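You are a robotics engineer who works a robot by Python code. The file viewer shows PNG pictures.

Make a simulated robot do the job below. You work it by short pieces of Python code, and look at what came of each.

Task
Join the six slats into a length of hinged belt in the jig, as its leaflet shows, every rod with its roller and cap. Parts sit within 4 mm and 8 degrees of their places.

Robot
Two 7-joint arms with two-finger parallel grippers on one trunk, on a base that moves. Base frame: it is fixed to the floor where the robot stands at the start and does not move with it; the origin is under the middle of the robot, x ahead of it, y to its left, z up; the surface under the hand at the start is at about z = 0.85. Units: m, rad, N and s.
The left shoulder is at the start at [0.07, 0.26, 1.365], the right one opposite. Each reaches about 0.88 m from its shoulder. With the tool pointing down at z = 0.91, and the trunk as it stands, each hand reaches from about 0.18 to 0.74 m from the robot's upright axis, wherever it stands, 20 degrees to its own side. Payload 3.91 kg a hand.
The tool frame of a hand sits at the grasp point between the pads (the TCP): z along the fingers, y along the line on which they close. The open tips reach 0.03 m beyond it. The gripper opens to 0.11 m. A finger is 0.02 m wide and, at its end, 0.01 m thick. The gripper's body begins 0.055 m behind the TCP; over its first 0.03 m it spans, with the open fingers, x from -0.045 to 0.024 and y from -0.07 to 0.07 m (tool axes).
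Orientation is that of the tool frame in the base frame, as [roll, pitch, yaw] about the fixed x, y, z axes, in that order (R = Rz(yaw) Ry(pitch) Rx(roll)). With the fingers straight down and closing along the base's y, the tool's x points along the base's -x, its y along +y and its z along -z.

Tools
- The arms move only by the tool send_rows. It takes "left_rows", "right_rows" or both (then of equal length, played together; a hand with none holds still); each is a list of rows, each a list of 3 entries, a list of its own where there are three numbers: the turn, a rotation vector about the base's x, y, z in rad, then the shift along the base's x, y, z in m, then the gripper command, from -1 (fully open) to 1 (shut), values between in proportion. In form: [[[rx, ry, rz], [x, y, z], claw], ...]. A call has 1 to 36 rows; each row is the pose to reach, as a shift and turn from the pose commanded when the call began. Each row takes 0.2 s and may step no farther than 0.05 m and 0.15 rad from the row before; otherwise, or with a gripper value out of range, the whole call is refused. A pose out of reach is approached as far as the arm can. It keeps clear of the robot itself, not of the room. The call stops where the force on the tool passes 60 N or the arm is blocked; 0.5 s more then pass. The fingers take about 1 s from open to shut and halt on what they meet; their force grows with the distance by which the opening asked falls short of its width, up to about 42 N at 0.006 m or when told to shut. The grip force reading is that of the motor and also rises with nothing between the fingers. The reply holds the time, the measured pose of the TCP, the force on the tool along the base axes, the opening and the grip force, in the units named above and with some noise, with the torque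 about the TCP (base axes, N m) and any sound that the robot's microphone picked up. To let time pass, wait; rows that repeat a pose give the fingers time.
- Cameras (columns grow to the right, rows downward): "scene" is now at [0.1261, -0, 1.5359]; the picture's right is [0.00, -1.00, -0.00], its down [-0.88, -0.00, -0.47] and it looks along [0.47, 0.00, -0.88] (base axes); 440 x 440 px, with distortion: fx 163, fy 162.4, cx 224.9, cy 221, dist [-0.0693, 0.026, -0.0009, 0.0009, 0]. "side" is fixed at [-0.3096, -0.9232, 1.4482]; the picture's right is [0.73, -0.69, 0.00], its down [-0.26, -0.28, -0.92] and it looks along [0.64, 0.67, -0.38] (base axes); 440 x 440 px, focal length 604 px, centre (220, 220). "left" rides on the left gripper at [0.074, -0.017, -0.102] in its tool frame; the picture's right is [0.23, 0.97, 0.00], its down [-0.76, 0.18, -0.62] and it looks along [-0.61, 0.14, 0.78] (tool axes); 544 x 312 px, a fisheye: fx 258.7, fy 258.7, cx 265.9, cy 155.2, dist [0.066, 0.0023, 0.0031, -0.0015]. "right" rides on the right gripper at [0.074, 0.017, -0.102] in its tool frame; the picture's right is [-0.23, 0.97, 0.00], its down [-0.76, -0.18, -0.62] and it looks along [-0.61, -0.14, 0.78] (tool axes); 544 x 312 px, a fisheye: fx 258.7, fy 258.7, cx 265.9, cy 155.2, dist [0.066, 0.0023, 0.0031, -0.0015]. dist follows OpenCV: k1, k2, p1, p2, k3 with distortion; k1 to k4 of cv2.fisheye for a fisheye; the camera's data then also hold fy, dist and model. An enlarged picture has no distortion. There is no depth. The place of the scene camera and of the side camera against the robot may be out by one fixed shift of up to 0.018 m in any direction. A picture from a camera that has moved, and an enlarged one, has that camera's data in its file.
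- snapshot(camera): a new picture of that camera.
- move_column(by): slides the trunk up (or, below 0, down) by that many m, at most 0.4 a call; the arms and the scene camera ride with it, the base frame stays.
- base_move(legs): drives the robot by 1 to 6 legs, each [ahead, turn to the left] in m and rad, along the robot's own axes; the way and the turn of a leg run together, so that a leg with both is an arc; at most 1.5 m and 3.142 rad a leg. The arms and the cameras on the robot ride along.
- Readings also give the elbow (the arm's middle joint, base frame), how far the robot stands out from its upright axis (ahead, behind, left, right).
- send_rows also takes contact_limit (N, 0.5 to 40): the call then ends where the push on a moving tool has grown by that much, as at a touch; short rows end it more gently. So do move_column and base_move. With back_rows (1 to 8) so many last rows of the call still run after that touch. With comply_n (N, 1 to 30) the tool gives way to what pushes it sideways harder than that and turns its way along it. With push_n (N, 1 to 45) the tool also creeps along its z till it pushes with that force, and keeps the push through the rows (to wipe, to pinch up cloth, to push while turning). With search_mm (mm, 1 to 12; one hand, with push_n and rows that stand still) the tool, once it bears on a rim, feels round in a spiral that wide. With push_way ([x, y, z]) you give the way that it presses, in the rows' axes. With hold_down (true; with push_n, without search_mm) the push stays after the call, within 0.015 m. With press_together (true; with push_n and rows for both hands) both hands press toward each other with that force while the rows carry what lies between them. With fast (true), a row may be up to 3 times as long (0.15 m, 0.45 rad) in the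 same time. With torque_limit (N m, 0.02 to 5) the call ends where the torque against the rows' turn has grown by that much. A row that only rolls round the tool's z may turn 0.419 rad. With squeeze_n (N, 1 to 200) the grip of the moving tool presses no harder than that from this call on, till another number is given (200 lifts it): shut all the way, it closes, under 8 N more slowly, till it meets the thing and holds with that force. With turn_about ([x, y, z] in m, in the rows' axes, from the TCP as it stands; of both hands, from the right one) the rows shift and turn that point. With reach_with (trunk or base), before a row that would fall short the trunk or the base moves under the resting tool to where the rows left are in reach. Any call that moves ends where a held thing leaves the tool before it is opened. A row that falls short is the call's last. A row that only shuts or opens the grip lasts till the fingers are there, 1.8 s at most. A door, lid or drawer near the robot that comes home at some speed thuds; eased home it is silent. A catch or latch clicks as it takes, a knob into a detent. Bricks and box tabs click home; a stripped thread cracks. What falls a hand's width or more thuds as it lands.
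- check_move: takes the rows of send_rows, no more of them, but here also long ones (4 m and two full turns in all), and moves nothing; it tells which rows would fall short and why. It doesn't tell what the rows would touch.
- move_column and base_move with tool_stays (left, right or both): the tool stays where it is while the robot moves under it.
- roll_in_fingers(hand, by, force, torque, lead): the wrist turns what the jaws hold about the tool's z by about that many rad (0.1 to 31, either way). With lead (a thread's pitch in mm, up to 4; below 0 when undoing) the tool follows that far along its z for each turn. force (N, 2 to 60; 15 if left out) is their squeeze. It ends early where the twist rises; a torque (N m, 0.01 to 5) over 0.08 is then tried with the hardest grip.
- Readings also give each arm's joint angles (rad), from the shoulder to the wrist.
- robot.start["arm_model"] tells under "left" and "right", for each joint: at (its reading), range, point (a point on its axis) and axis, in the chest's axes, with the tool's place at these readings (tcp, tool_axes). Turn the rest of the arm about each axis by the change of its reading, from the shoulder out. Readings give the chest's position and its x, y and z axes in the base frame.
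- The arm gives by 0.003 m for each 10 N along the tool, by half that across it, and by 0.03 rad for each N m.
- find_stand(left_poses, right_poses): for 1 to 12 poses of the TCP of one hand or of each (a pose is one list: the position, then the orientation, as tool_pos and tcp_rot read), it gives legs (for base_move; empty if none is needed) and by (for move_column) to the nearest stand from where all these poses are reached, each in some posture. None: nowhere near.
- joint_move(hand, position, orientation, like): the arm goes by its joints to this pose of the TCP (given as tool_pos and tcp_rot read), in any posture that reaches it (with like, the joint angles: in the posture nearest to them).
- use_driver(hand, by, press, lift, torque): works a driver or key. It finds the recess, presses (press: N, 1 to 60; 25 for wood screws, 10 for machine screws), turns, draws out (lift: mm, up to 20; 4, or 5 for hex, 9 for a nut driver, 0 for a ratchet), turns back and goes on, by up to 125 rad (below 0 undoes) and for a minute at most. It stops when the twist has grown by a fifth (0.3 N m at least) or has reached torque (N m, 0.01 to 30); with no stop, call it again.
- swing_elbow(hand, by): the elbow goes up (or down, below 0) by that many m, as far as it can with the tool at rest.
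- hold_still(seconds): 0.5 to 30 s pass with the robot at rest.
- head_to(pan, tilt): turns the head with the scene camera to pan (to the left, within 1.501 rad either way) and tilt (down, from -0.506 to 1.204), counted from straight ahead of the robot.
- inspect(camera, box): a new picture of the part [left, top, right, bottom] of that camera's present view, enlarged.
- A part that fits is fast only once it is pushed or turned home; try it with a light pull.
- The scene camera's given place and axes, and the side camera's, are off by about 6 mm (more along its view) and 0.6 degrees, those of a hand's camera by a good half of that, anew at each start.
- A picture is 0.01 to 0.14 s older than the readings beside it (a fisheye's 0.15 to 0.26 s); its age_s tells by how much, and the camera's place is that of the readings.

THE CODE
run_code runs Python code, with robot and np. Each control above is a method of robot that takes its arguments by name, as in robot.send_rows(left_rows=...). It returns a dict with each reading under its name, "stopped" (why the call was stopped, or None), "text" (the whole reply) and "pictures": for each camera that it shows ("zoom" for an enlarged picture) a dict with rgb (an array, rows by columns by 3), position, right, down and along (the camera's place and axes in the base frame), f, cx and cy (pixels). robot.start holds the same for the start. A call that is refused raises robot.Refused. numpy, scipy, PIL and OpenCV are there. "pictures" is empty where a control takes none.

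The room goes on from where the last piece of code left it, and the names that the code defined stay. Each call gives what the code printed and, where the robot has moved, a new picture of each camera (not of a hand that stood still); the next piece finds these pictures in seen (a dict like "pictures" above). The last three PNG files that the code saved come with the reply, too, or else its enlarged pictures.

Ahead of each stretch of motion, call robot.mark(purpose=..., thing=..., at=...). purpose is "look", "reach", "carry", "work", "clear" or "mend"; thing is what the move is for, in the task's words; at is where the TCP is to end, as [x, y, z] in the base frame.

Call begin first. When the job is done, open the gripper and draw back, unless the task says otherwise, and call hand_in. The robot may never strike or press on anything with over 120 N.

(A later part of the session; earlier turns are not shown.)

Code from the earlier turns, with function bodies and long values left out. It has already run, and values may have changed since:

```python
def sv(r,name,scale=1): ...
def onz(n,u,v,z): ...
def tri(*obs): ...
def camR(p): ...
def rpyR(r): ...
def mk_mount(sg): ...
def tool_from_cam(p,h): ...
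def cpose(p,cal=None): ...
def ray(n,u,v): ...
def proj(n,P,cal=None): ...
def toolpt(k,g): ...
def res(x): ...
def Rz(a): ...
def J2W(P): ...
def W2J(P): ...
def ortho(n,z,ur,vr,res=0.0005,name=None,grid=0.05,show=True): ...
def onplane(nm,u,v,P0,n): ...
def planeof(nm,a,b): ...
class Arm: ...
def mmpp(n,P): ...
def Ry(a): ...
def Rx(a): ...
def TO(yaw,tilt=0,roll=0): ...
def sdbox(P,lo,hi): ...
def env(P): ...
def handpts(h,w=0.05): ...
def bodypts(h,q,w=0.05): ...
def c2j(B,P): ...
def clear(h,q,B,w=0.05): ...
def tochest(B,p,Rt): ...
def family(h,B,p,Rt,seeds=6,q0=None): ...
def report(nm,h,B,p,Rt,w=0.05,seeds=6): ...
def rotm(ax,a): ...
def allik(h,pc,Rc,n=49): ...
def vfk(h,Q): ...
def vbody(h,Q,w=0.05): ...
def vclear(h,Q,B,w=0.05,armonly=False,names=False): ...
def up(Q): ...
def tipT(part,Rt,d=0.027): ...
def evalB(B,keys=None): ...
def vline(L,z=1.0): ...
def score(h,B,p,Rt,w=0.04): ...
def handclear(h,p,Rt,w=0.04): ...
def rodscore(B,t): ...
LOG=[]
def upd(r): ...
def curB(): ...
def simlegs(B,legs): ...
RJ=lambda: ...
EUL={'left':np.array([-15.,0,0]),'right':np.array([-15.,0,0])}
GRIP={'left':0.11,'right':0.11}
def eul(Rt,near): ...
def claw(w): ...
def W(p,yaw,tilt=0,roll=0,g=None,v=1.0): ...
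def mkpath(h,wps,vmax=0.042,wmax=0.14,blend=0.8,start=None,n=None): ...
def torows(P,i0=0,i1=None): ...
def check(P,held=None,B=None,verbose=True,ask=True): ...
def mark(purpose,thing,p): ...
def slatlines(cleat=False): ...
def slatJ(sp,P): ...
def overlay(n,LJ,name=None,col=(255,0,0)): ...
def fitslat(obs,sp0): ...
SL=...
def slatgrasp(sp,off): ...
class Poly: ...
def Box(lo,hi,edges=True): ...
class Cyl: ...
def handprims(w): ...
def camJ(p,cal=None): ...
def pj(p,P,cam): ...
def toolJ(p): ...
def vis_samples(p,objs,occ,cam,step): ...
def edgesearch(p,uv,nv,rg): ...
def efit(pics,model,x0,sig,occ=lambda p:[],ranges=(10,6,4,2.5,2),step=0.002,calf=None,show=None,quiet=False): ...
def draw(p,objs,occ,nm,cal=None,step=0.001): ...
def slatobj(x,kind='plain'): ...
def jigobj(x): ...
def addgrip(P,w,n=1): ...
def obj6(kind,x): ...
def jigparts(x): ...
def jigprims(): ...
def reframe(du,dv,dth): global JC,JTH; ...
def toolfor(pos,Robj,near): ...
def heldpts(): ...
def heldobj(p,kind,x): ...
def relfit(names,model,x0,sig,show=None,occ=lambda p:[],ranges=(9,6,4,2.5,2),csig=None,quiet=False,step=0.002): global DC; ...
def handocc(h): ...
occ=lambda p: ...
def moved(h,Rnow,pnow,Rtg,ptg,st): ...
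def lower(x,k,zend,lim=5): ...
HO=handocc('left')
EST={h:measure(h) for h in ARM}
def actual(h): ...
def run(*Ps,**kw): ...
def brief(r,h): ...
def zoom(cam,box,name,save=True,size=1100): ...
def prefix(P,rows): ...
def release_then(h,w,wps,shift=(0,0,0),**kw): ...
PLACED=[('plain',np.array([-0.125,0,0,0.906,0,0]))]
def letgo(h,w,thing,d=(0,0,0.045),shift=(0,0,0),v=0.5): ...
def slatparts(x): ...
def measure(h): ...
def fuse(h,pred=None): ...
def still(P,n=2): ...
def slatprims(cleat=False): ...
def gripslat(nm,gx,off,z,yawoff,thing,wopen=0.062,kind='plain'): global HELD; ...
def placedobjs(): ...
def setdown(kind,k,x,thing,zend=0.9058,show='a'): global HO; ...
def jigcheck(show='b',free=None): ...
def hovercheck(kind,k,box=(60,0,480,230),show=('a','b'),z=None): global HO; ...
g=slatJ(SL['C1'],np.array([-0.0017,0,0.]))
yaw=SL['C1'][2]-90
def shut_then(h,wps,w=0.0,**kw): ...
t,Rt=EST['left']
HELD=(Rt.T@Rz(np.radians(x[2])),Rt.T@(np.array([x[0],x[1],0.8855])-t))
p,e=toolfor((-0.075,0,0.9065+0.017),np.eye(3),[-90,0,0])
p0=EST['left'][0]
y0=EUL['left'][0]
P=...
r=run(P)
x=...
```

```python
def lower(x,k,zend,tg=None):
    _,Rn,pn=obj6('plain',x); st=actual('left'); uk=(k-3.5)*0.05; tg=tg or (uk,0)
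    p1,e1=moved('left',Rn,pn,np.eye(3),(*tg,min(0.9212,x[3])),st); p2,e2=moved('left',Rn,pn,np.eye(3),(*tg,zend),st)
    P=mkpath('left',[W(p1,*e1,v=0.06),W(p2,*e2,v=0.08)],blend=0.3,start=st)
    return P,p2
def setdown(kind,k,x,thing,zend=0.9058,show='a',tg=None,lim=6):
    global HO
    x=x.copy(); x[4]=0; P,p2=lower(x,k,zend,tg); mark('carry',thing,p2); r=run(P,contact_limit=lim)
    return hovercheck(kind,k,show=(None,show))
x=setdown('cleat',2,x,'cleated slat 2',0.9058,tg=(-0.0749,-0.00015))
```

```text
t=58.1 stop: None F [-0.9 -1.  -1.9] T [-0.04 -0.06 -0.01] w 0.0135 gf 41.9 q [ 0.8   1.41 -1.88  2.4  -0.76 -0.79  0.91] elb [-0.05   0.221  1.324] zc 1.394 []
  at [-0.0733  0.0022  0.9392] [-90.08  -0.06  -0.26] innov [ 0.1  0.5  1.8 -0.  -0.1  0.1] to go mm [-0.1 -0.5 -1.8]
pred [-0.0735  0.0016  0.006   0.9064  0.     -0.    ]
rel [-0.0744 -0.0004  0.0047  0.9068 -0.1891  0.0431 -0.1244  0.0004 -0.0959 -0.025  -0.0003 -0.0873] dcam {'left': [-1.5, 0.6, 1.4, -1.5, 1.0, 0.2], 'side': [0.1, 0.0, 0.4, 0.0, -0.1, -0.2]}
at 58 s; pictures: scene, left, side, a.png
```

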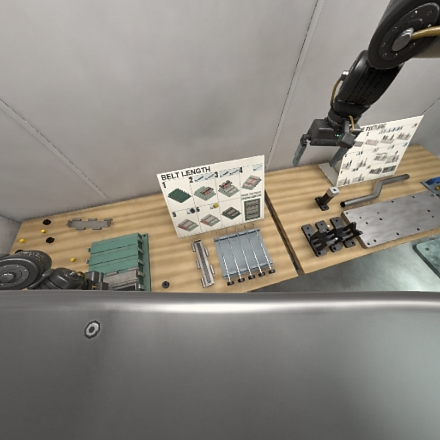

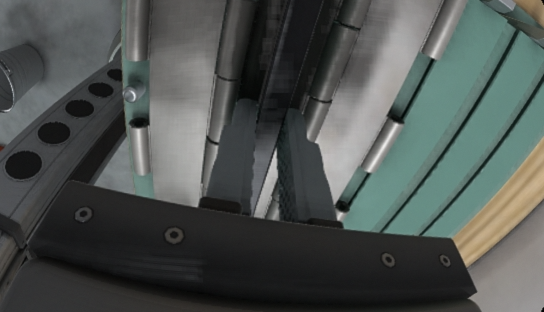

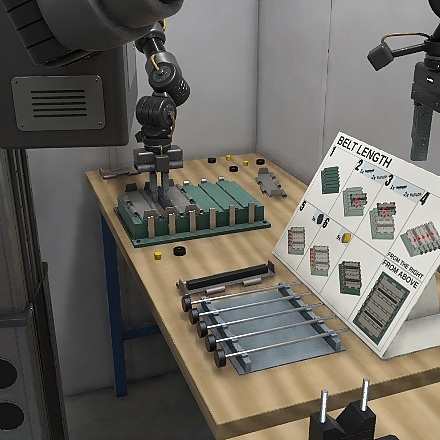

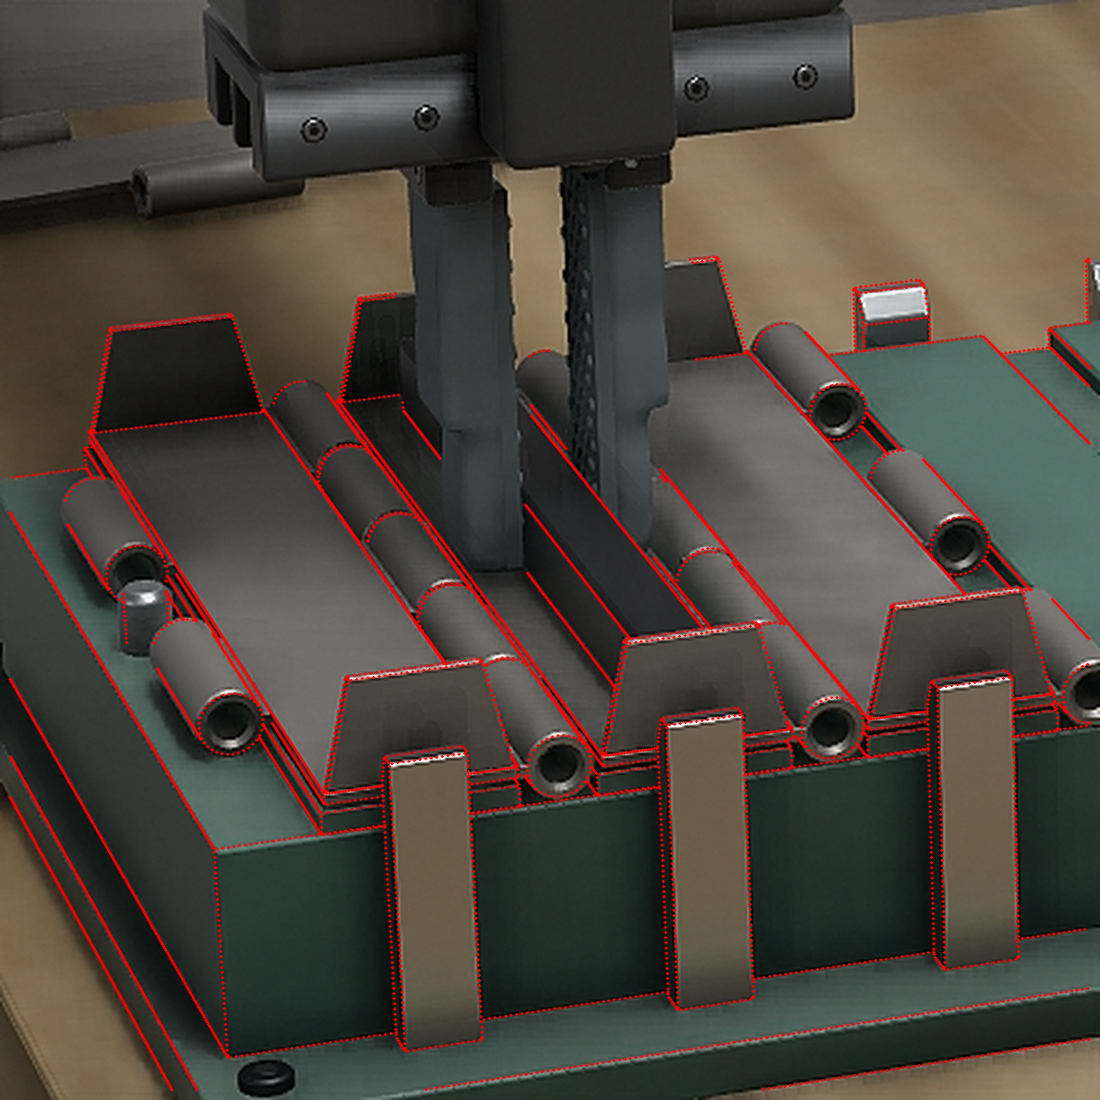

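```python
letgo('left',0.017,'cleated slat 2',d=(0,0,0.04))
PLACED.append(('cleat',np.array([-0.0745,-0.0003,0,0.9065,0,0])))
SL['P3']=np.array([0.2908,0.1509,-14.05])
g=slatJ(SL['P3'],np.array([-0.00675,-0.035,0.])); g[2]=0.8835; yaw=SL['P3'][2]-90
P=mkpath('left',[W((g[0]-0.06,g[1]-0.02,0.975),yaw,g=0.07),W(g+[0,0,0.04],yaw)]); still(P); check(P)
mark('reach','plain slat 4',g+[0,0,0.04]); run(P)
zoom('left',[130,0,410,230],'h1',False)
x=efit(['h1'],lambda x,p:[slatobj(x)],np.r_[SL['P3'],0.8566],[.003,.003,1,.002],show=['a'],ranges=(14,10,6,4,2.5,2))
jigcheck()
```

```text
t=59.6 stop: None F [0.5 0.3 0.1] T [-0.01 -0.04 -0.03] w 0.0164 gf 0.2 q [ 1.05  1.46 -2.    2.52 -0.94 -0.76  1.08] elb [-0.051  0.225  1.344] zc 1.3919 []
  at [-0.0729  0.0005  0.9782] [-90.08  -0.06  -0.26] innov [ 0.4 -1.7 -1.  -0.   0.  -0. ] to go mm [-0.4  1.7  1. ]
left rows 14 nmin (9, 0) arm best/track/worst [('0.075', 'wallB', '11'), ('0.074', 'wallB', '11'), ('0.072', 'wallB', '11')] hand ('0.065', 'wallB', '11') held ('9', '', '0') qend [ 1.42  1.01 -2.25  1.12 -0.79  0.25  0.26] j7 0.26..1.06 | every row is in reach
 t=63.3 stop: None F [ 0.3 -0.3 -0.8] T [-0.02 -0.04  0.  ] w 0.0694 gf 0.1 q [ 1.23  1.06 -1.83  1.06 -0.99  0.11  0.08] elb [0.07  0.133 1.313] zc 1.3922 []
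  at [0.2747 0.1189 0.9253] [-104.29    0.11    0.21] innov [-1.1  0.3  1.8  0.1 -0.2 -0.2] to go mm [ 1.1 -0.3 -1.8]
fit [  0.2915   0.1499 -14.1056   0.8577] sd [0.0001 0.0001 0.0559 0.0002] n 462 rms 0.43
plain [-124.5     0.2    -0.08  906.66]
plain [-25.27  -0.52  -0.06 906.63]
cleat [-74.33  -0.17   0.04 906.67]
at 63 s; pictures: scene, left, side, a.png, b.png
```

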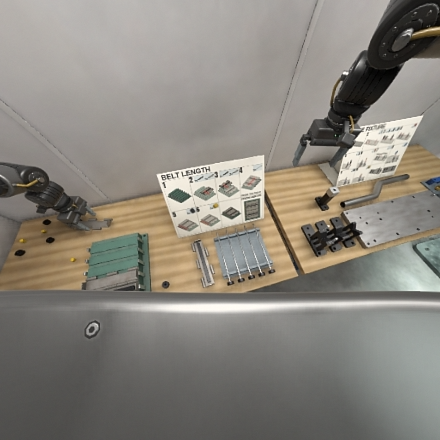

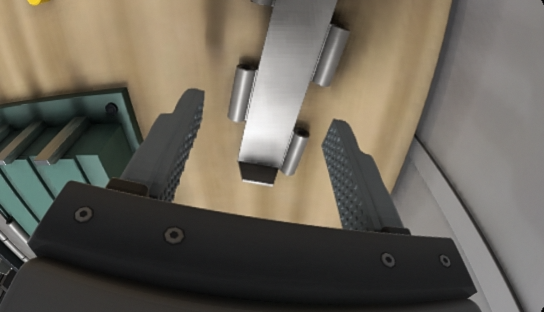

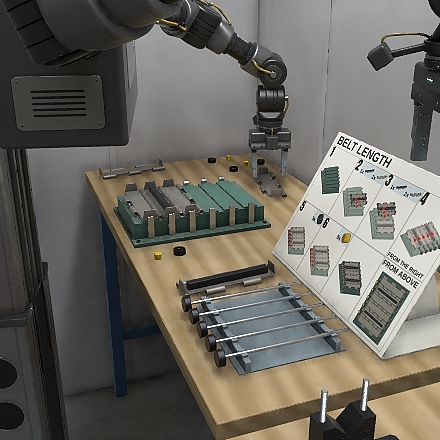

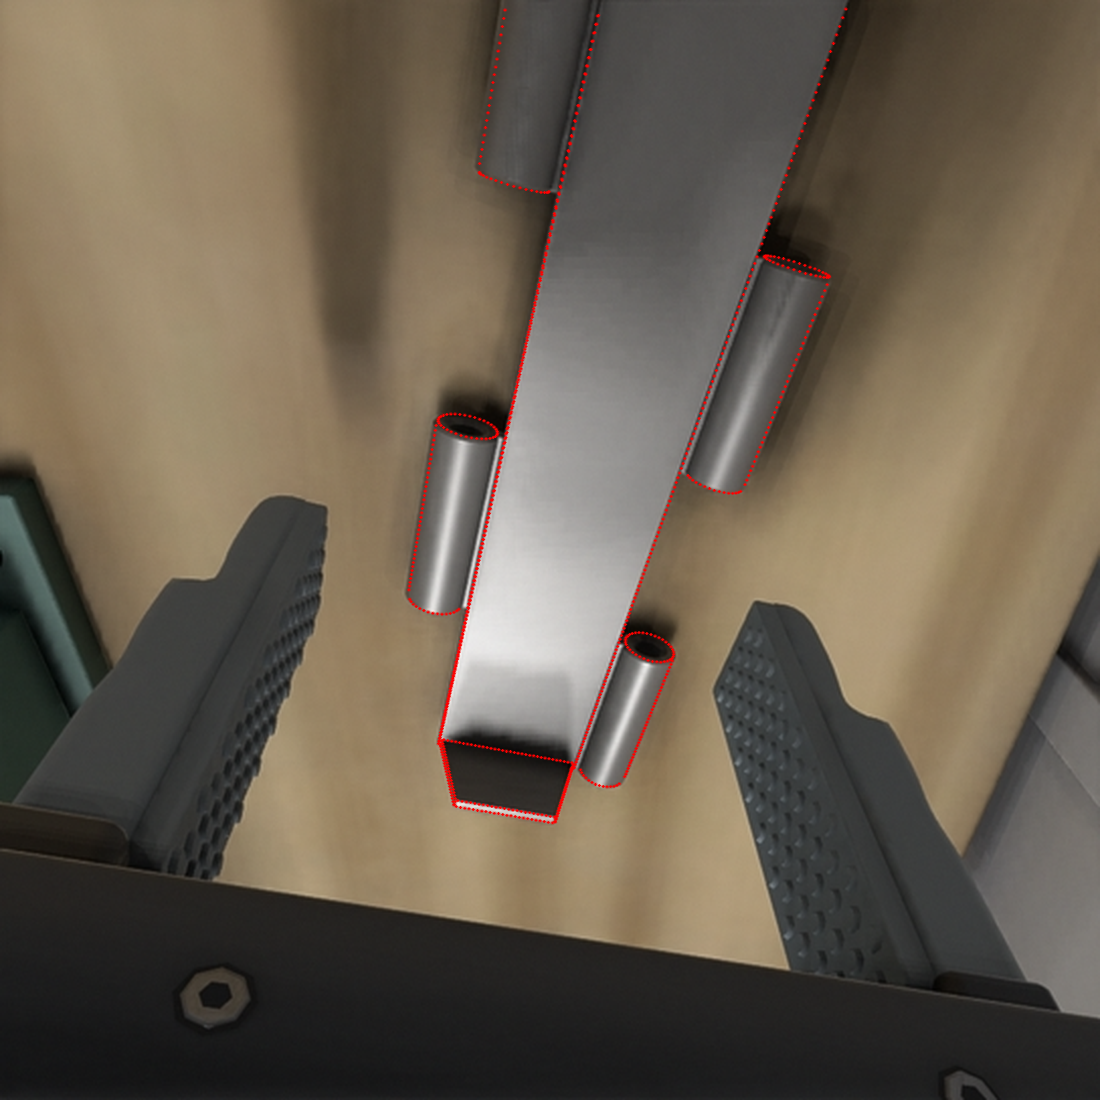

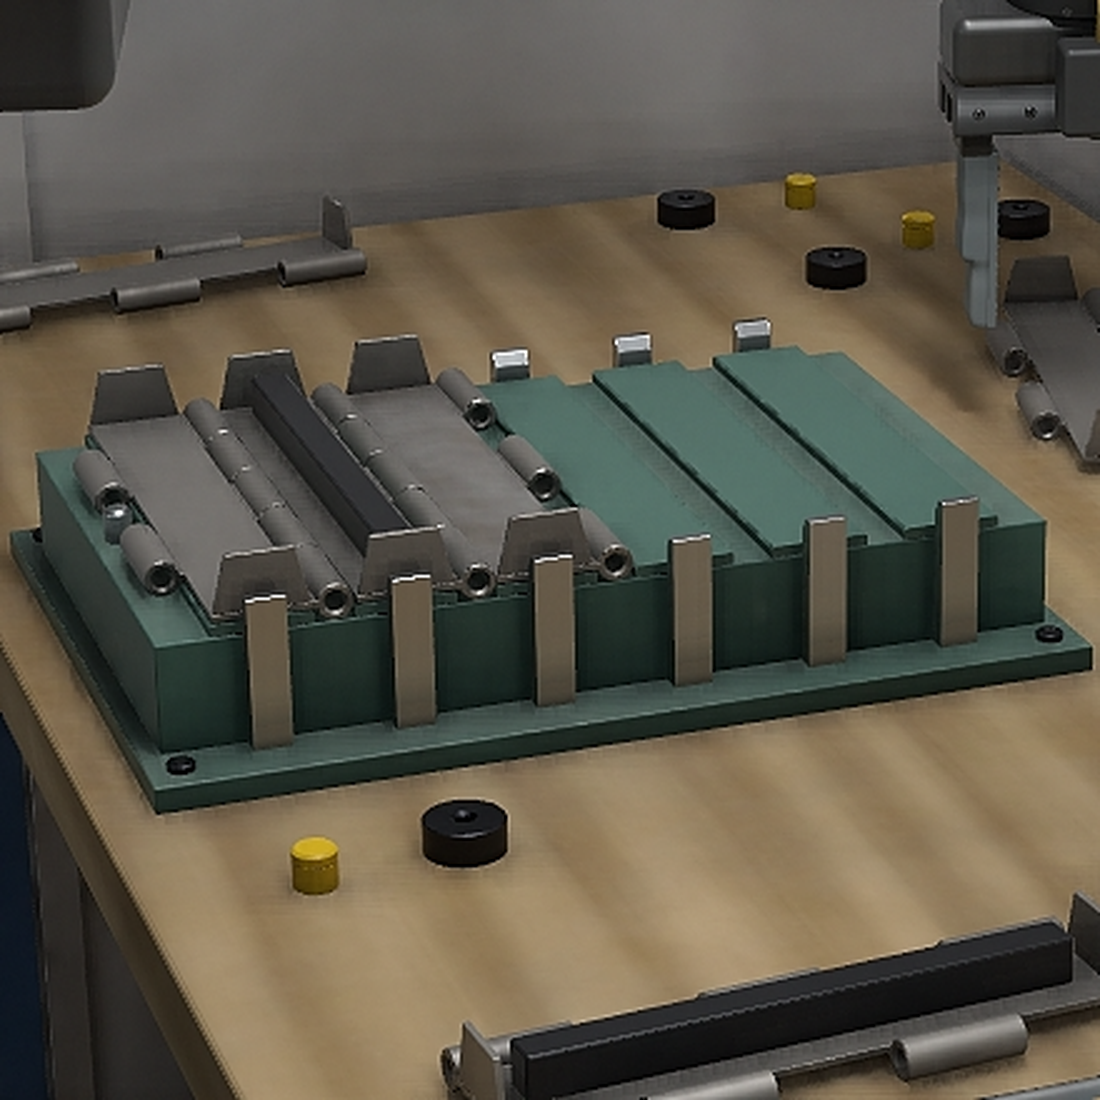

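```python
zoom('left',[370,60,544,312],'lwall')
SL['P3']=x[:3].copy()
x=gripslat('P3',-0.00675,-0.035,0.883,-90,'plain slat 4')
p,e=toolfor((0.025,0,0.9065+0.017),np.eye(3),[-90,0,0]); print(p,e)
p0=EST['left'][0]; y0=EUL['left'][0]
P=mkpath('left',[W(p0+[0,0,0.03],y0,v=0.25),W(p0+[-0.01,-0.005,0.09],y0,v=0.7),W(p+[0.03,0.01,0.03],*e,v=0.8),W(p+[0,0,0.018],*e,v=0.6),W(p,*e,v=0.4)]); still(P); check(P,heldpts(),ask=False)
mark('carry','plain slat 4',p); r=run(P)
if not r['stopped']: x=hovercheck('plain',4)
```

```text
t=65.7 stop: None F [-1.  -0.2 -0.3] T [0.09 0.   0.  ] w 0.0486 gf 41.9 q [ 1.13  0.96 -1.84  0.89 -0.92  0.17  0.05] elb [0.081 0.105 1.284] zc 1.3921 []
  at [0.2772 0.118  0.881 ] [-103.78    0.06   -0.44] innov [ 0.8  0.5 -2.   0.2  0.4  0.3] to go mm [-0.8 -0.5  2. ]
fit [  0.292    0.1499 -13.9954   0.8578] sd [0.0001 0.0001 0.0562 0.0002] n 345 rms 0.45
held [0.0345 0.0069 0.0244]
[ 0.0184 -0.0345  0.9479] [-89.7822   0.0573  -0.435 ]
left rows 20 nmin (11, 9) arm best/track/worst [('0.072', 'wallB', '0'), ('0.07', 'wallB', '0'), ('0.07', 'wallB', '0')] hand ('0.049', 'table', '0') held ('0.013', 'jig', '17') qend [ 1.35  1.2  -2.22  2.29 -0.91 -0.58  1.18] j7 0.07..1.21 | 
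 t=68.1 stop: stopped in row 10 (left hand): the held thing left the tool; the commanded pose is now the measured one F [ 0.7 -1.1 -0.4] T [-0.01  0.02  0.03] w 0.0 gf 31.9 q [ 1.3   1.25 -1.76  1.58 -1.11 -0.1   0.4 ] elb [0.027 0.182 1.348] zc 1.3902 []
  at [0.2141 0.0791 0.9724] [-100.11    0.34    0.44] innov [0. 0. 0. 0. 0. 0.] to go mm [-195.7 -113.7  -24.5]
at 68 s; pictures: scene, left, side, lwall.png, a.png
```

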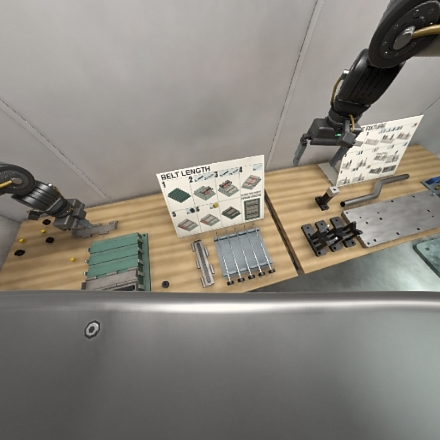

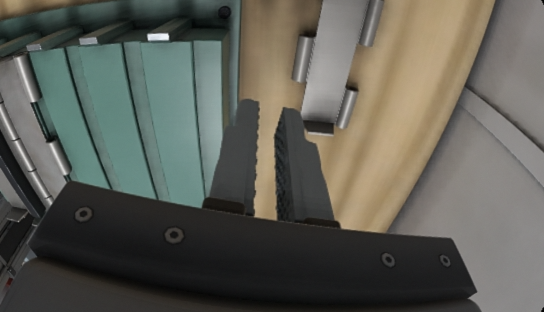

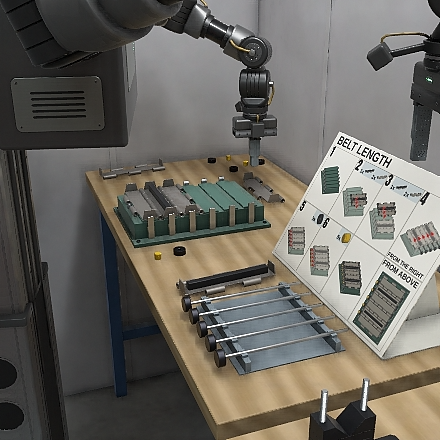

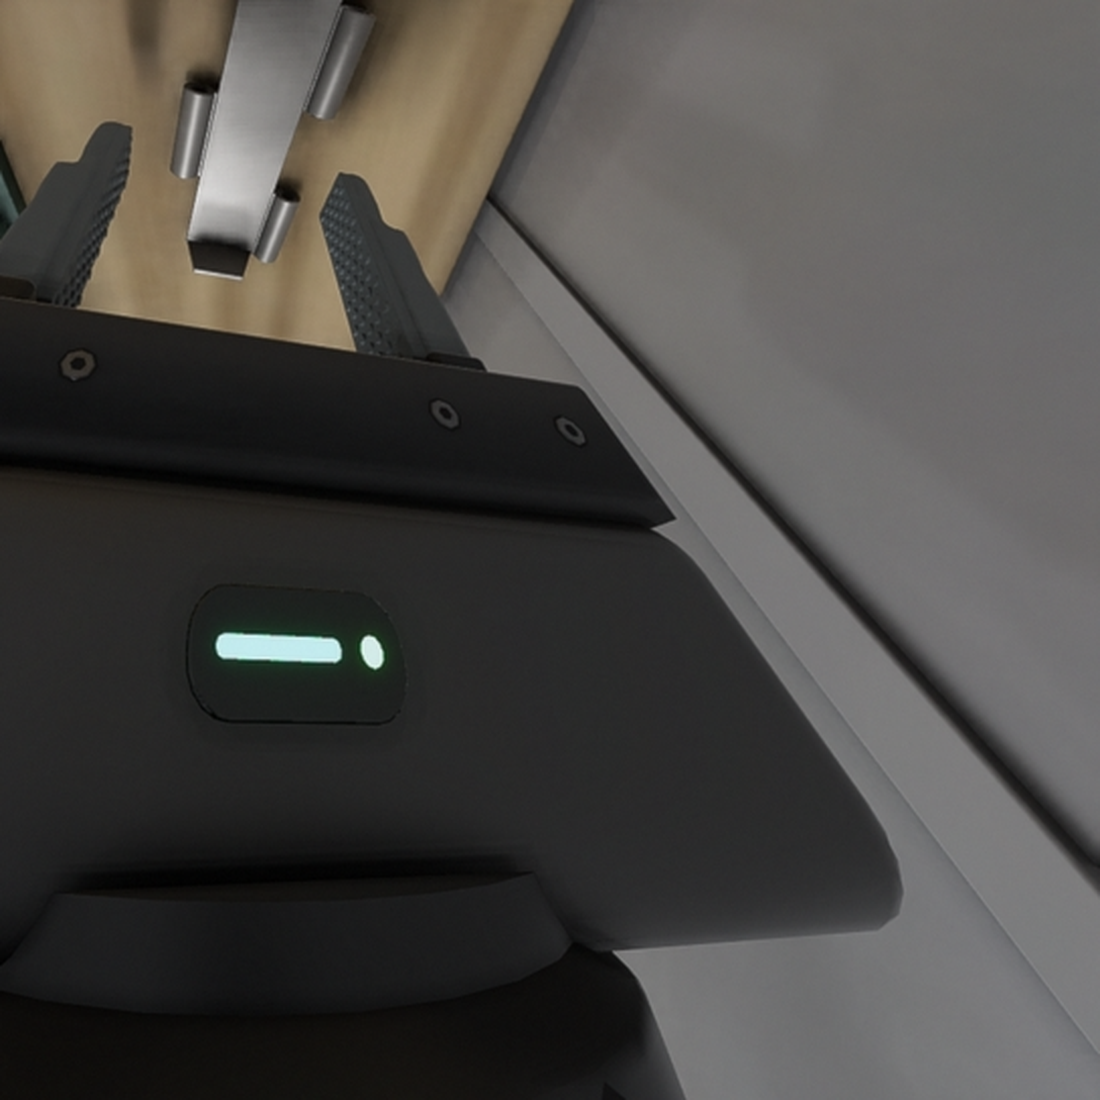

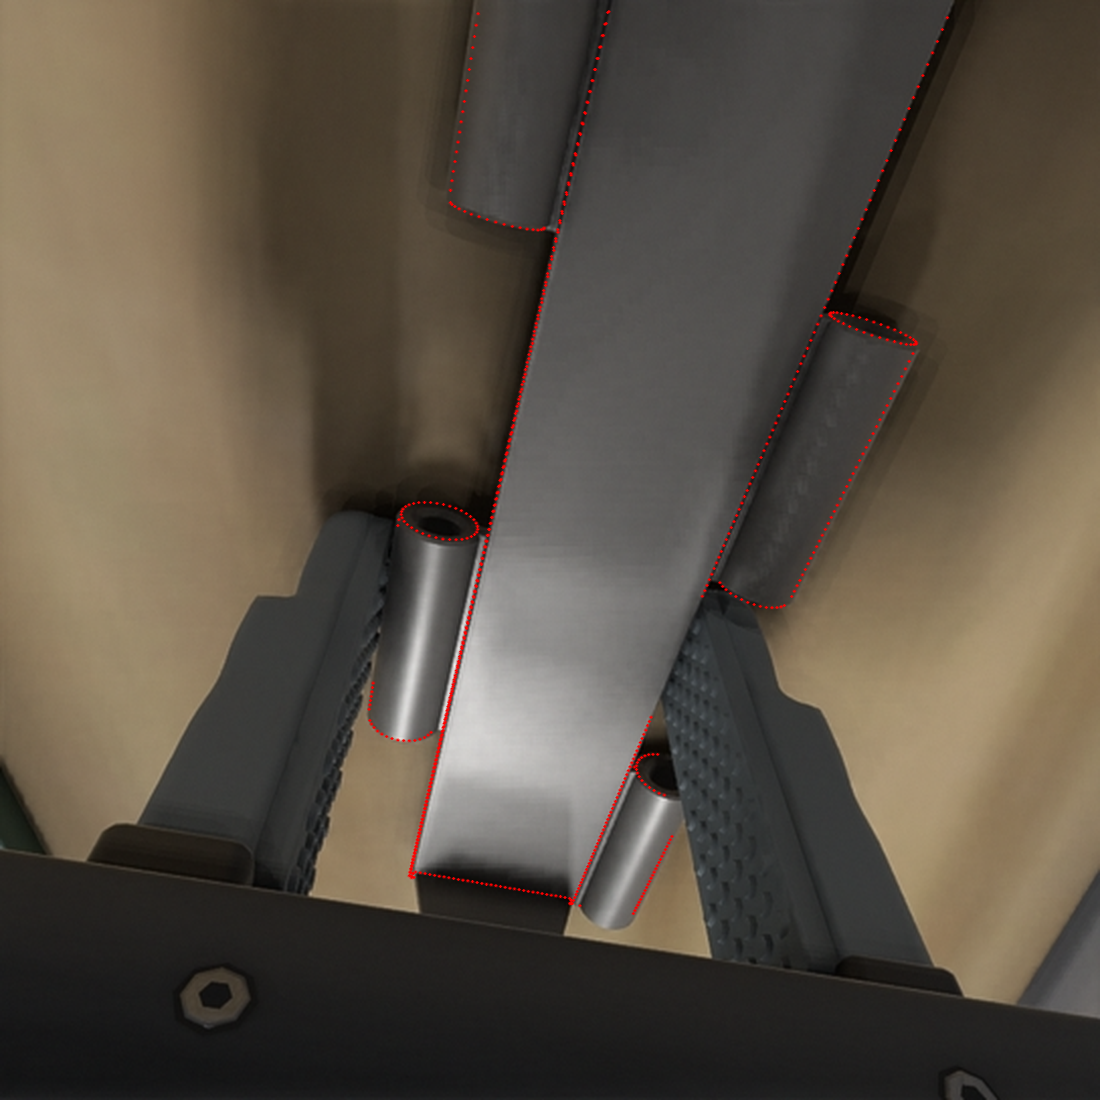

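```python
print(LOG[-1]['text'][-420:]); 
for rr in torows(P)[:12]: print(np.round(rr[0],3),np.round(RJ().T@rr[1],4),rr[2])
zoom('side',[225,150,300,225],'dP3b')
zoom('left',[250,0,430,160],'hP3')
```

```text
f: [3.491, -2.618]
trunk travel left (down, up): [-0.902, 0.038]
robot x, y, heading: [0.1522, -0.0283, -0.665]
stands out: [0.578, 0.284, 0.676, 0.54]
chest position: [0.1543, -0.0324, 1.3902]
chest axes: [[0.7874, -0.6165, -0.0013], [0.6165, 0.7874, -0.0007], [0.0014, -0.0002, 1.0]]
head pan, tilt: [0.002, 1.079]
stopped in row 10 (left hand): the held thing left the tool; the commanded pose is now the measured one
[-0.001 -0.001 -0.   ] [0.    0.    0.003] 1.0
[-0.002 -0.002 -0.   ] [-0.     -0.      0.0098] 1.0
[-0.003 -0.003 -0.   ] [-0.0001 -0.0001  0.0198] 1.0
[-0.005 -0.005 -0.   ] [-0.0013 -0.0006  0.034 ] 1.0
[-0.005 -0.005  0.   ] [-0.0047 -0.0024  0.0552] 1.0
[-0.005 -0.005  0.006] [-0.0131 -0.0072  0.0767] 1.0
[-0.005 -0.005  0.024] [-0.031  -0.0182  0.0883] 1.0
[-0.004 -0.004  0.052] [-0.0562 -0.034   0.0914] 1.0
[-0.003 -0.004  0.082] [-0.0832 -0.051   0.0923] 1.0
[-0.003 -0.003  0.112] [-0.1103 -0.068   0.0932] 1.0
[-0.002 -0.002  0.142] [-0.1373 -0.085   0.094 ] 1.0
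[-0.001 -0.002  0.172] [-0.1644 -0.1021  0.0949] 1.0
at 68 s; pictures: dP3b.png, hP3.png
```

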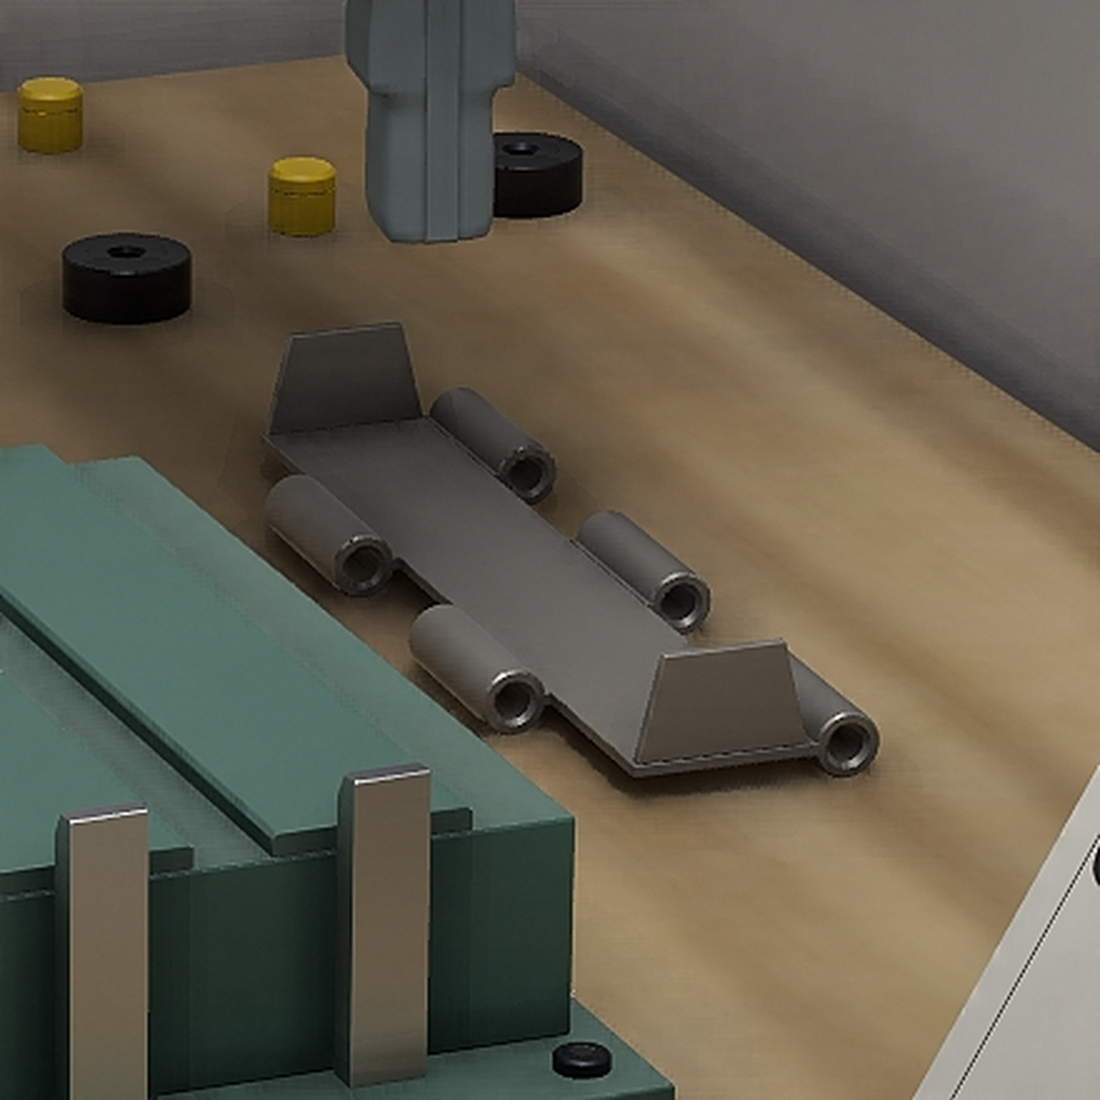

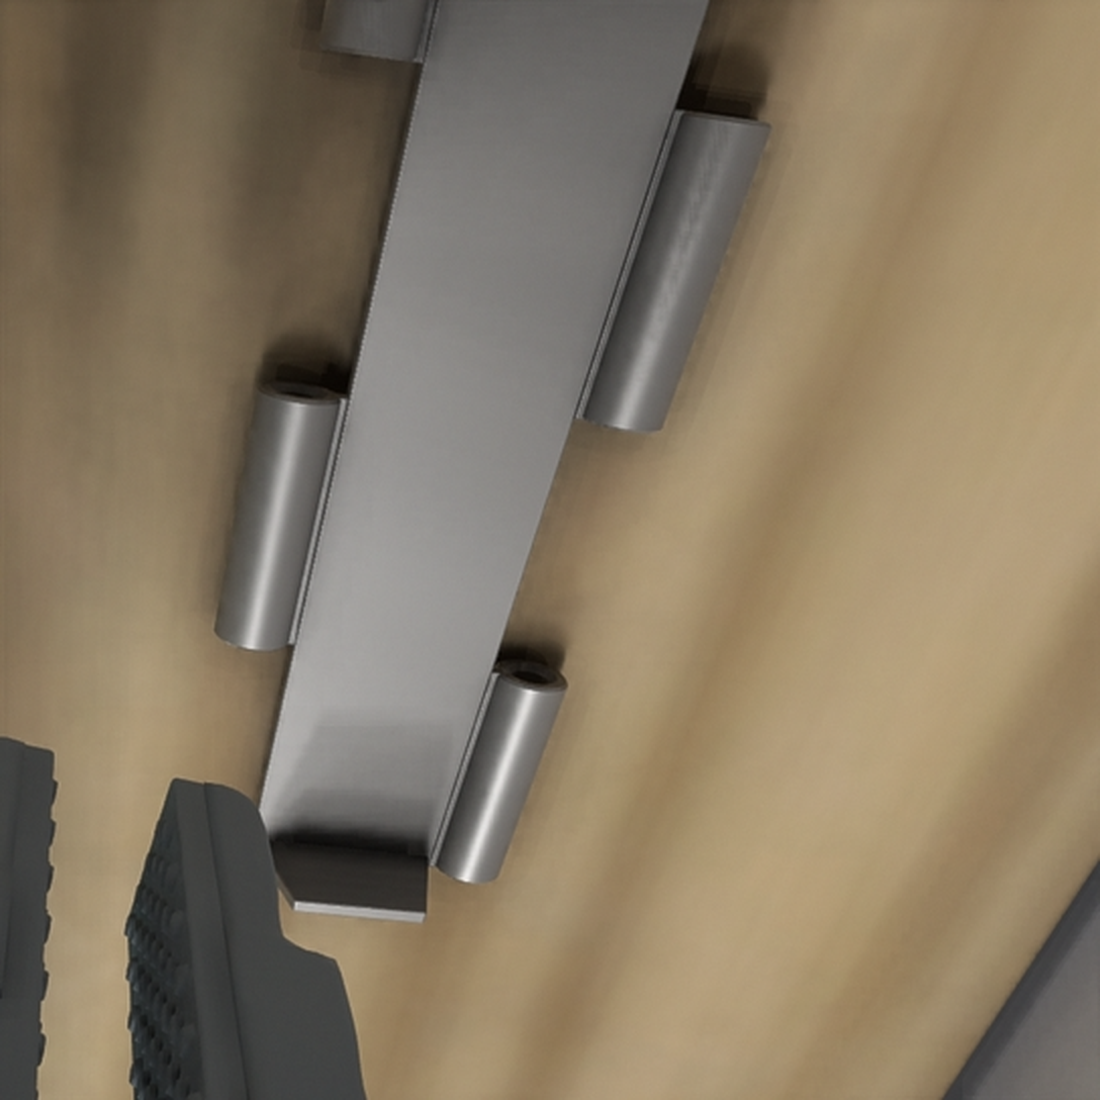

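```python
x0=fitslat([('dP3b',(0.025,-0.0998,0),848,744),('dP3b',(0.025,-0.0196,0),683,602),('dP3b',(0.025,0.0606,0),528,474),('dP3b',(-0.025,-0.0596,0),516,702),('dP3b',(-0.025,0.0204,0),364,566)],[0.27,0.155,-3.])
SL['P3']=x0
g=slatJ(SL['P3'],np.array([-0.00675,-0.033,0.])); g[2]=0.883; yaw=SL['P3'][2]-90
P=mkpath('left',[W(g+[-0.005,-0.003,0.07],yaw,g=0.07),W(g+[0,0,0.04],yaw)]); still(P); check(P,ask=False)
mark('mend','plain slat 4',g+[0,0,0.04]); run(P)
zoom('left',[130,0,410,230],'h1',False)
x=efit(['h1'],lambda x,p:[slatobj(x)],np.r_[SL['P3'],0.857],[.003,.003,1,.002],show=['a'],ranges=(14,10,6,4,2.5,2))
print('back strip',vline([('lwall',(490,200),(1100,893)),('lP34',(412,1021),(572,1100))]),vline([('lwall',(476,232),(1100,1055)),('lP34',(392,1021),(545,1100))]))
```

```text
slat [ 0.2499  0.1196 -2.1013] res [ 0.1 -1.2 -1.5  1.3 -0.   0.9  0.1 -0.5  1.3 -0.2]
left rows 8 nmin (12, 0) arm best/track/worst [('0.109', 'wallB', '5'), ('0.107', 'wallB', '5'), ('0.106', 'wallB', '5')] hand ('0.047', 'jig', '5') held ('9', '', '0') qend [ 1.16  1.13 -1.7   1.31 -1.03 -0.04  0.41] j7 0.41..0.44 | 
 t=70.2 stop: None F [0.9 0.1 0.6] T [ 0.04 -0.01  0.03] w 0.0726 gf 0.1 q [ 1.19  1.13 -1.77  1.32 -1.01 -0.02  0.42] elb [0.05  0.153 1.315] zc 1.3913 []
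  at [0.2405 0.0881 0.9245] [-92.32  -0.17  -0.09] innov [-1.5  1.2  1.5 -0.2  0.1 -0.2] to go mm [ 1.5 -1.2 -1.5]
fit [ 0.2499  0.1187 -2.2198  0.8569] sd [0.0001 0.0001 0.0526 0.0002] n 470 rms 0.39
back strip [0.4044 0.0735 1.    ] [0.4034 0.0552 1.    ]
at 70 s; pictures: scene, left, side, a.png
```

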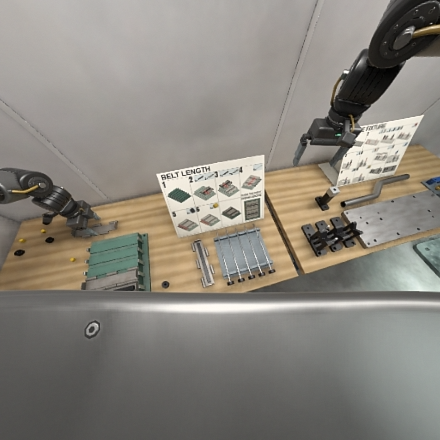

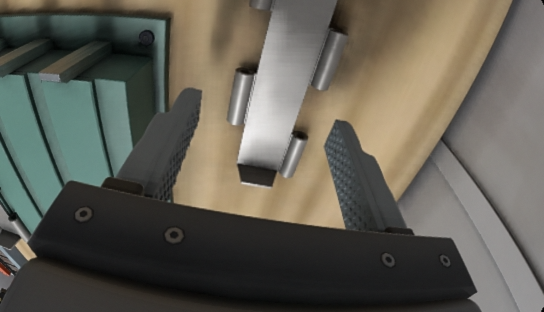

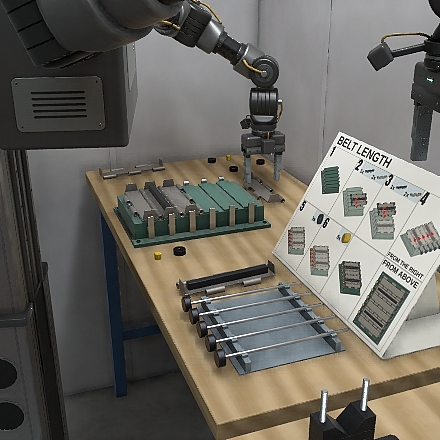

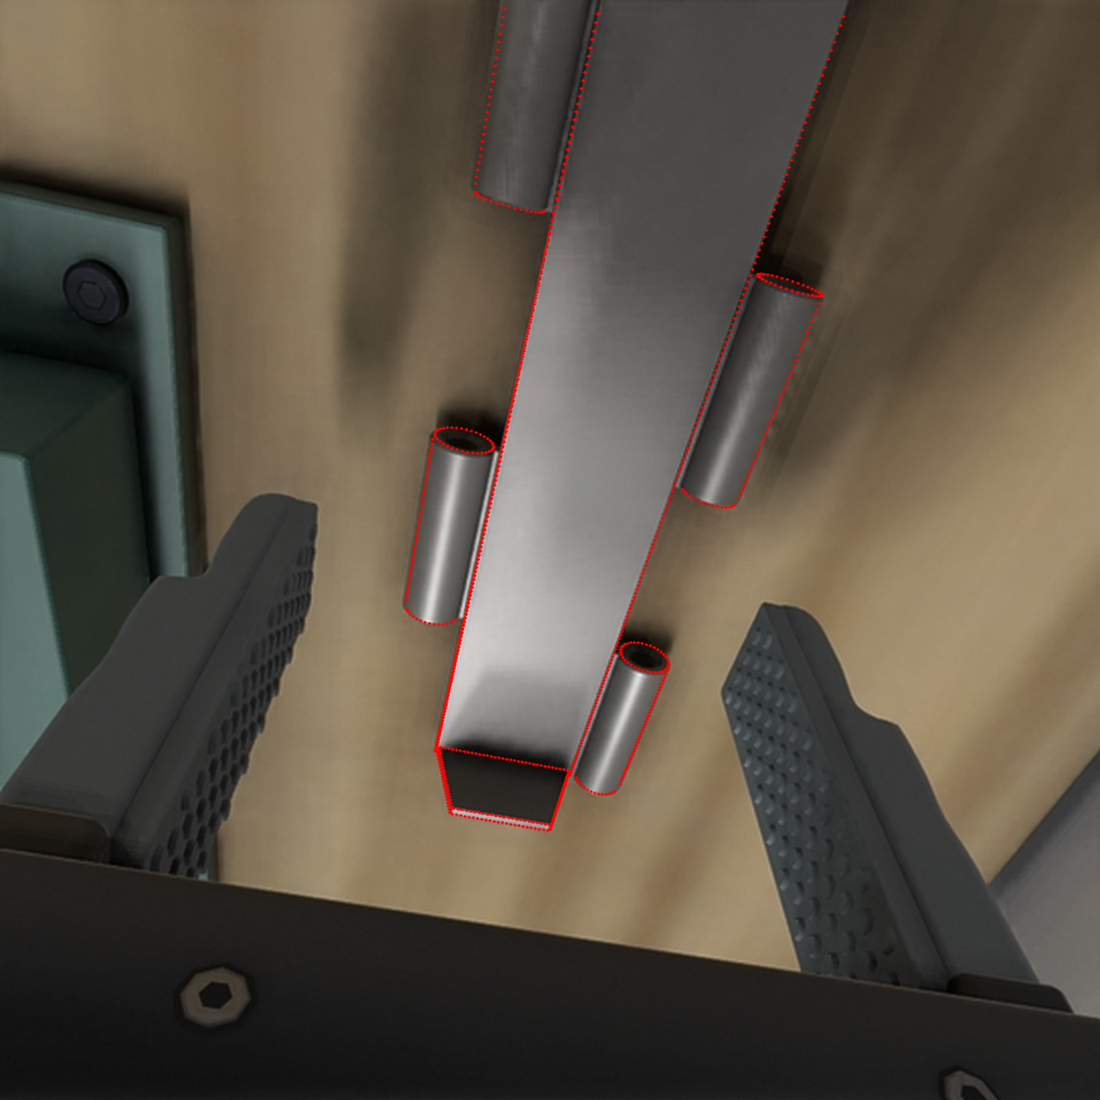

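```python
SL['P3']=x[:3].copy()
def gripslat(nm,gx,off,z,yawoff,thing,wopen=0.062,kind='plain',purpose='reach'):
    global HELD
    g=slatJ(SL[nm],np.array([gx,off,0.027])); g[2]=z; yaw=SL[nm][2]+yawoff
    P=mkpath('left',[W(g+[0,0,0.02],yaw,g=wopen,v=0.5),W(g,yaw,v=0.3)],blend=0.6); addgrip(P,0.0)
    mark(purpose,thing,g); run(P)
    zoom('left',[130,0,410,230],'h2',False)
    x=efit(['h2'],lambda x,p:[slatobj(x,kind)],np.r_[SL[nm],0.8566],[.003,.003,1,.002],show=['a'])
    t,Rt=EST['left']; HELD=(Rt.T@Rz(np.radians(x[2])),Rt.T@(np.array([x[0],x[1],0.8566])-t)); print('held',HELD[1]); return x
x=gripslat('P3',-0.00675,-0.0335,0.8833,-90,'plain slat 4',purpose='mend')
p0=EST['left'][0]; y0=EUL['left'][0]
P=mkpath('left',[W(p0+[0,0,0.02],y0,v=0.2),W(p0+[0,0,0.068],y0,v=0.4)]); still(P,1)
mark('carry','plain slat 4',p0+[0,0,0.068]); r=run(P)
zoom('left',[130,0,410,230],'h2b',False); zoom('side',[225,120,300,195],'b')
t,Rt=EST['left']; xx=efit(['h2b'],lambda x,p:[heldobj(p,'plain',x)],np.zeros(6),[.001,.001,.002,1,2,.5],show=['a'])
```

```text
t=72.6 stop: None F [-0.5 -0.   0.8] T [-0.14 -0.13 -0.08] w 0.0486 gf 41.8 q [ 1.1   1.06 -1.77  1.22 -0.92 -0.01  0.4 ] elb [0.062 0.138 1.292] zc 1.3913 []
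  at [0.241  0.0847 0.8822] [-92.2    0.     0.21] innov [-0.8 -0.7 -1.1 -0.  -0.2  0. ] to go mm [0.8 0.7 1.1]
fit [ 0.2496  0.1189 -2.2554  0.8572] sd [0.0001 0.0001 0.0503 0.0002] n 351 rms 0.41
held [0.0344 0.0072 0.0256]
 t=74.6 stop: None F [ 0.2 -0.2 -2.5] T [-0.11  0.06 -0.03] w 0.0486 gf 41.4 q [ 1.26  1.16 -1.77  1.38 -1.07 -0.04  0.46] elb [0.049 0.163 1.33 ] zc 1.391 []
  at [0.2421 0.0845 0.95  ] [-92.09  -0.11   0.09] innov [ 1.1 -0.3 -0.2 -0.1 -0.1  0.1] to go mm [-1.1  0.3  0.2]
fit [-0.0002  0.0001 -0.0002 -0.5568 -0.0973  0.0142] sd [0.0001 0.     0.0002 0.406  0.2342 0.0585] n 355 rms 0.31
at 75 s; pictures: scene, left, side, b.png, a.png
```

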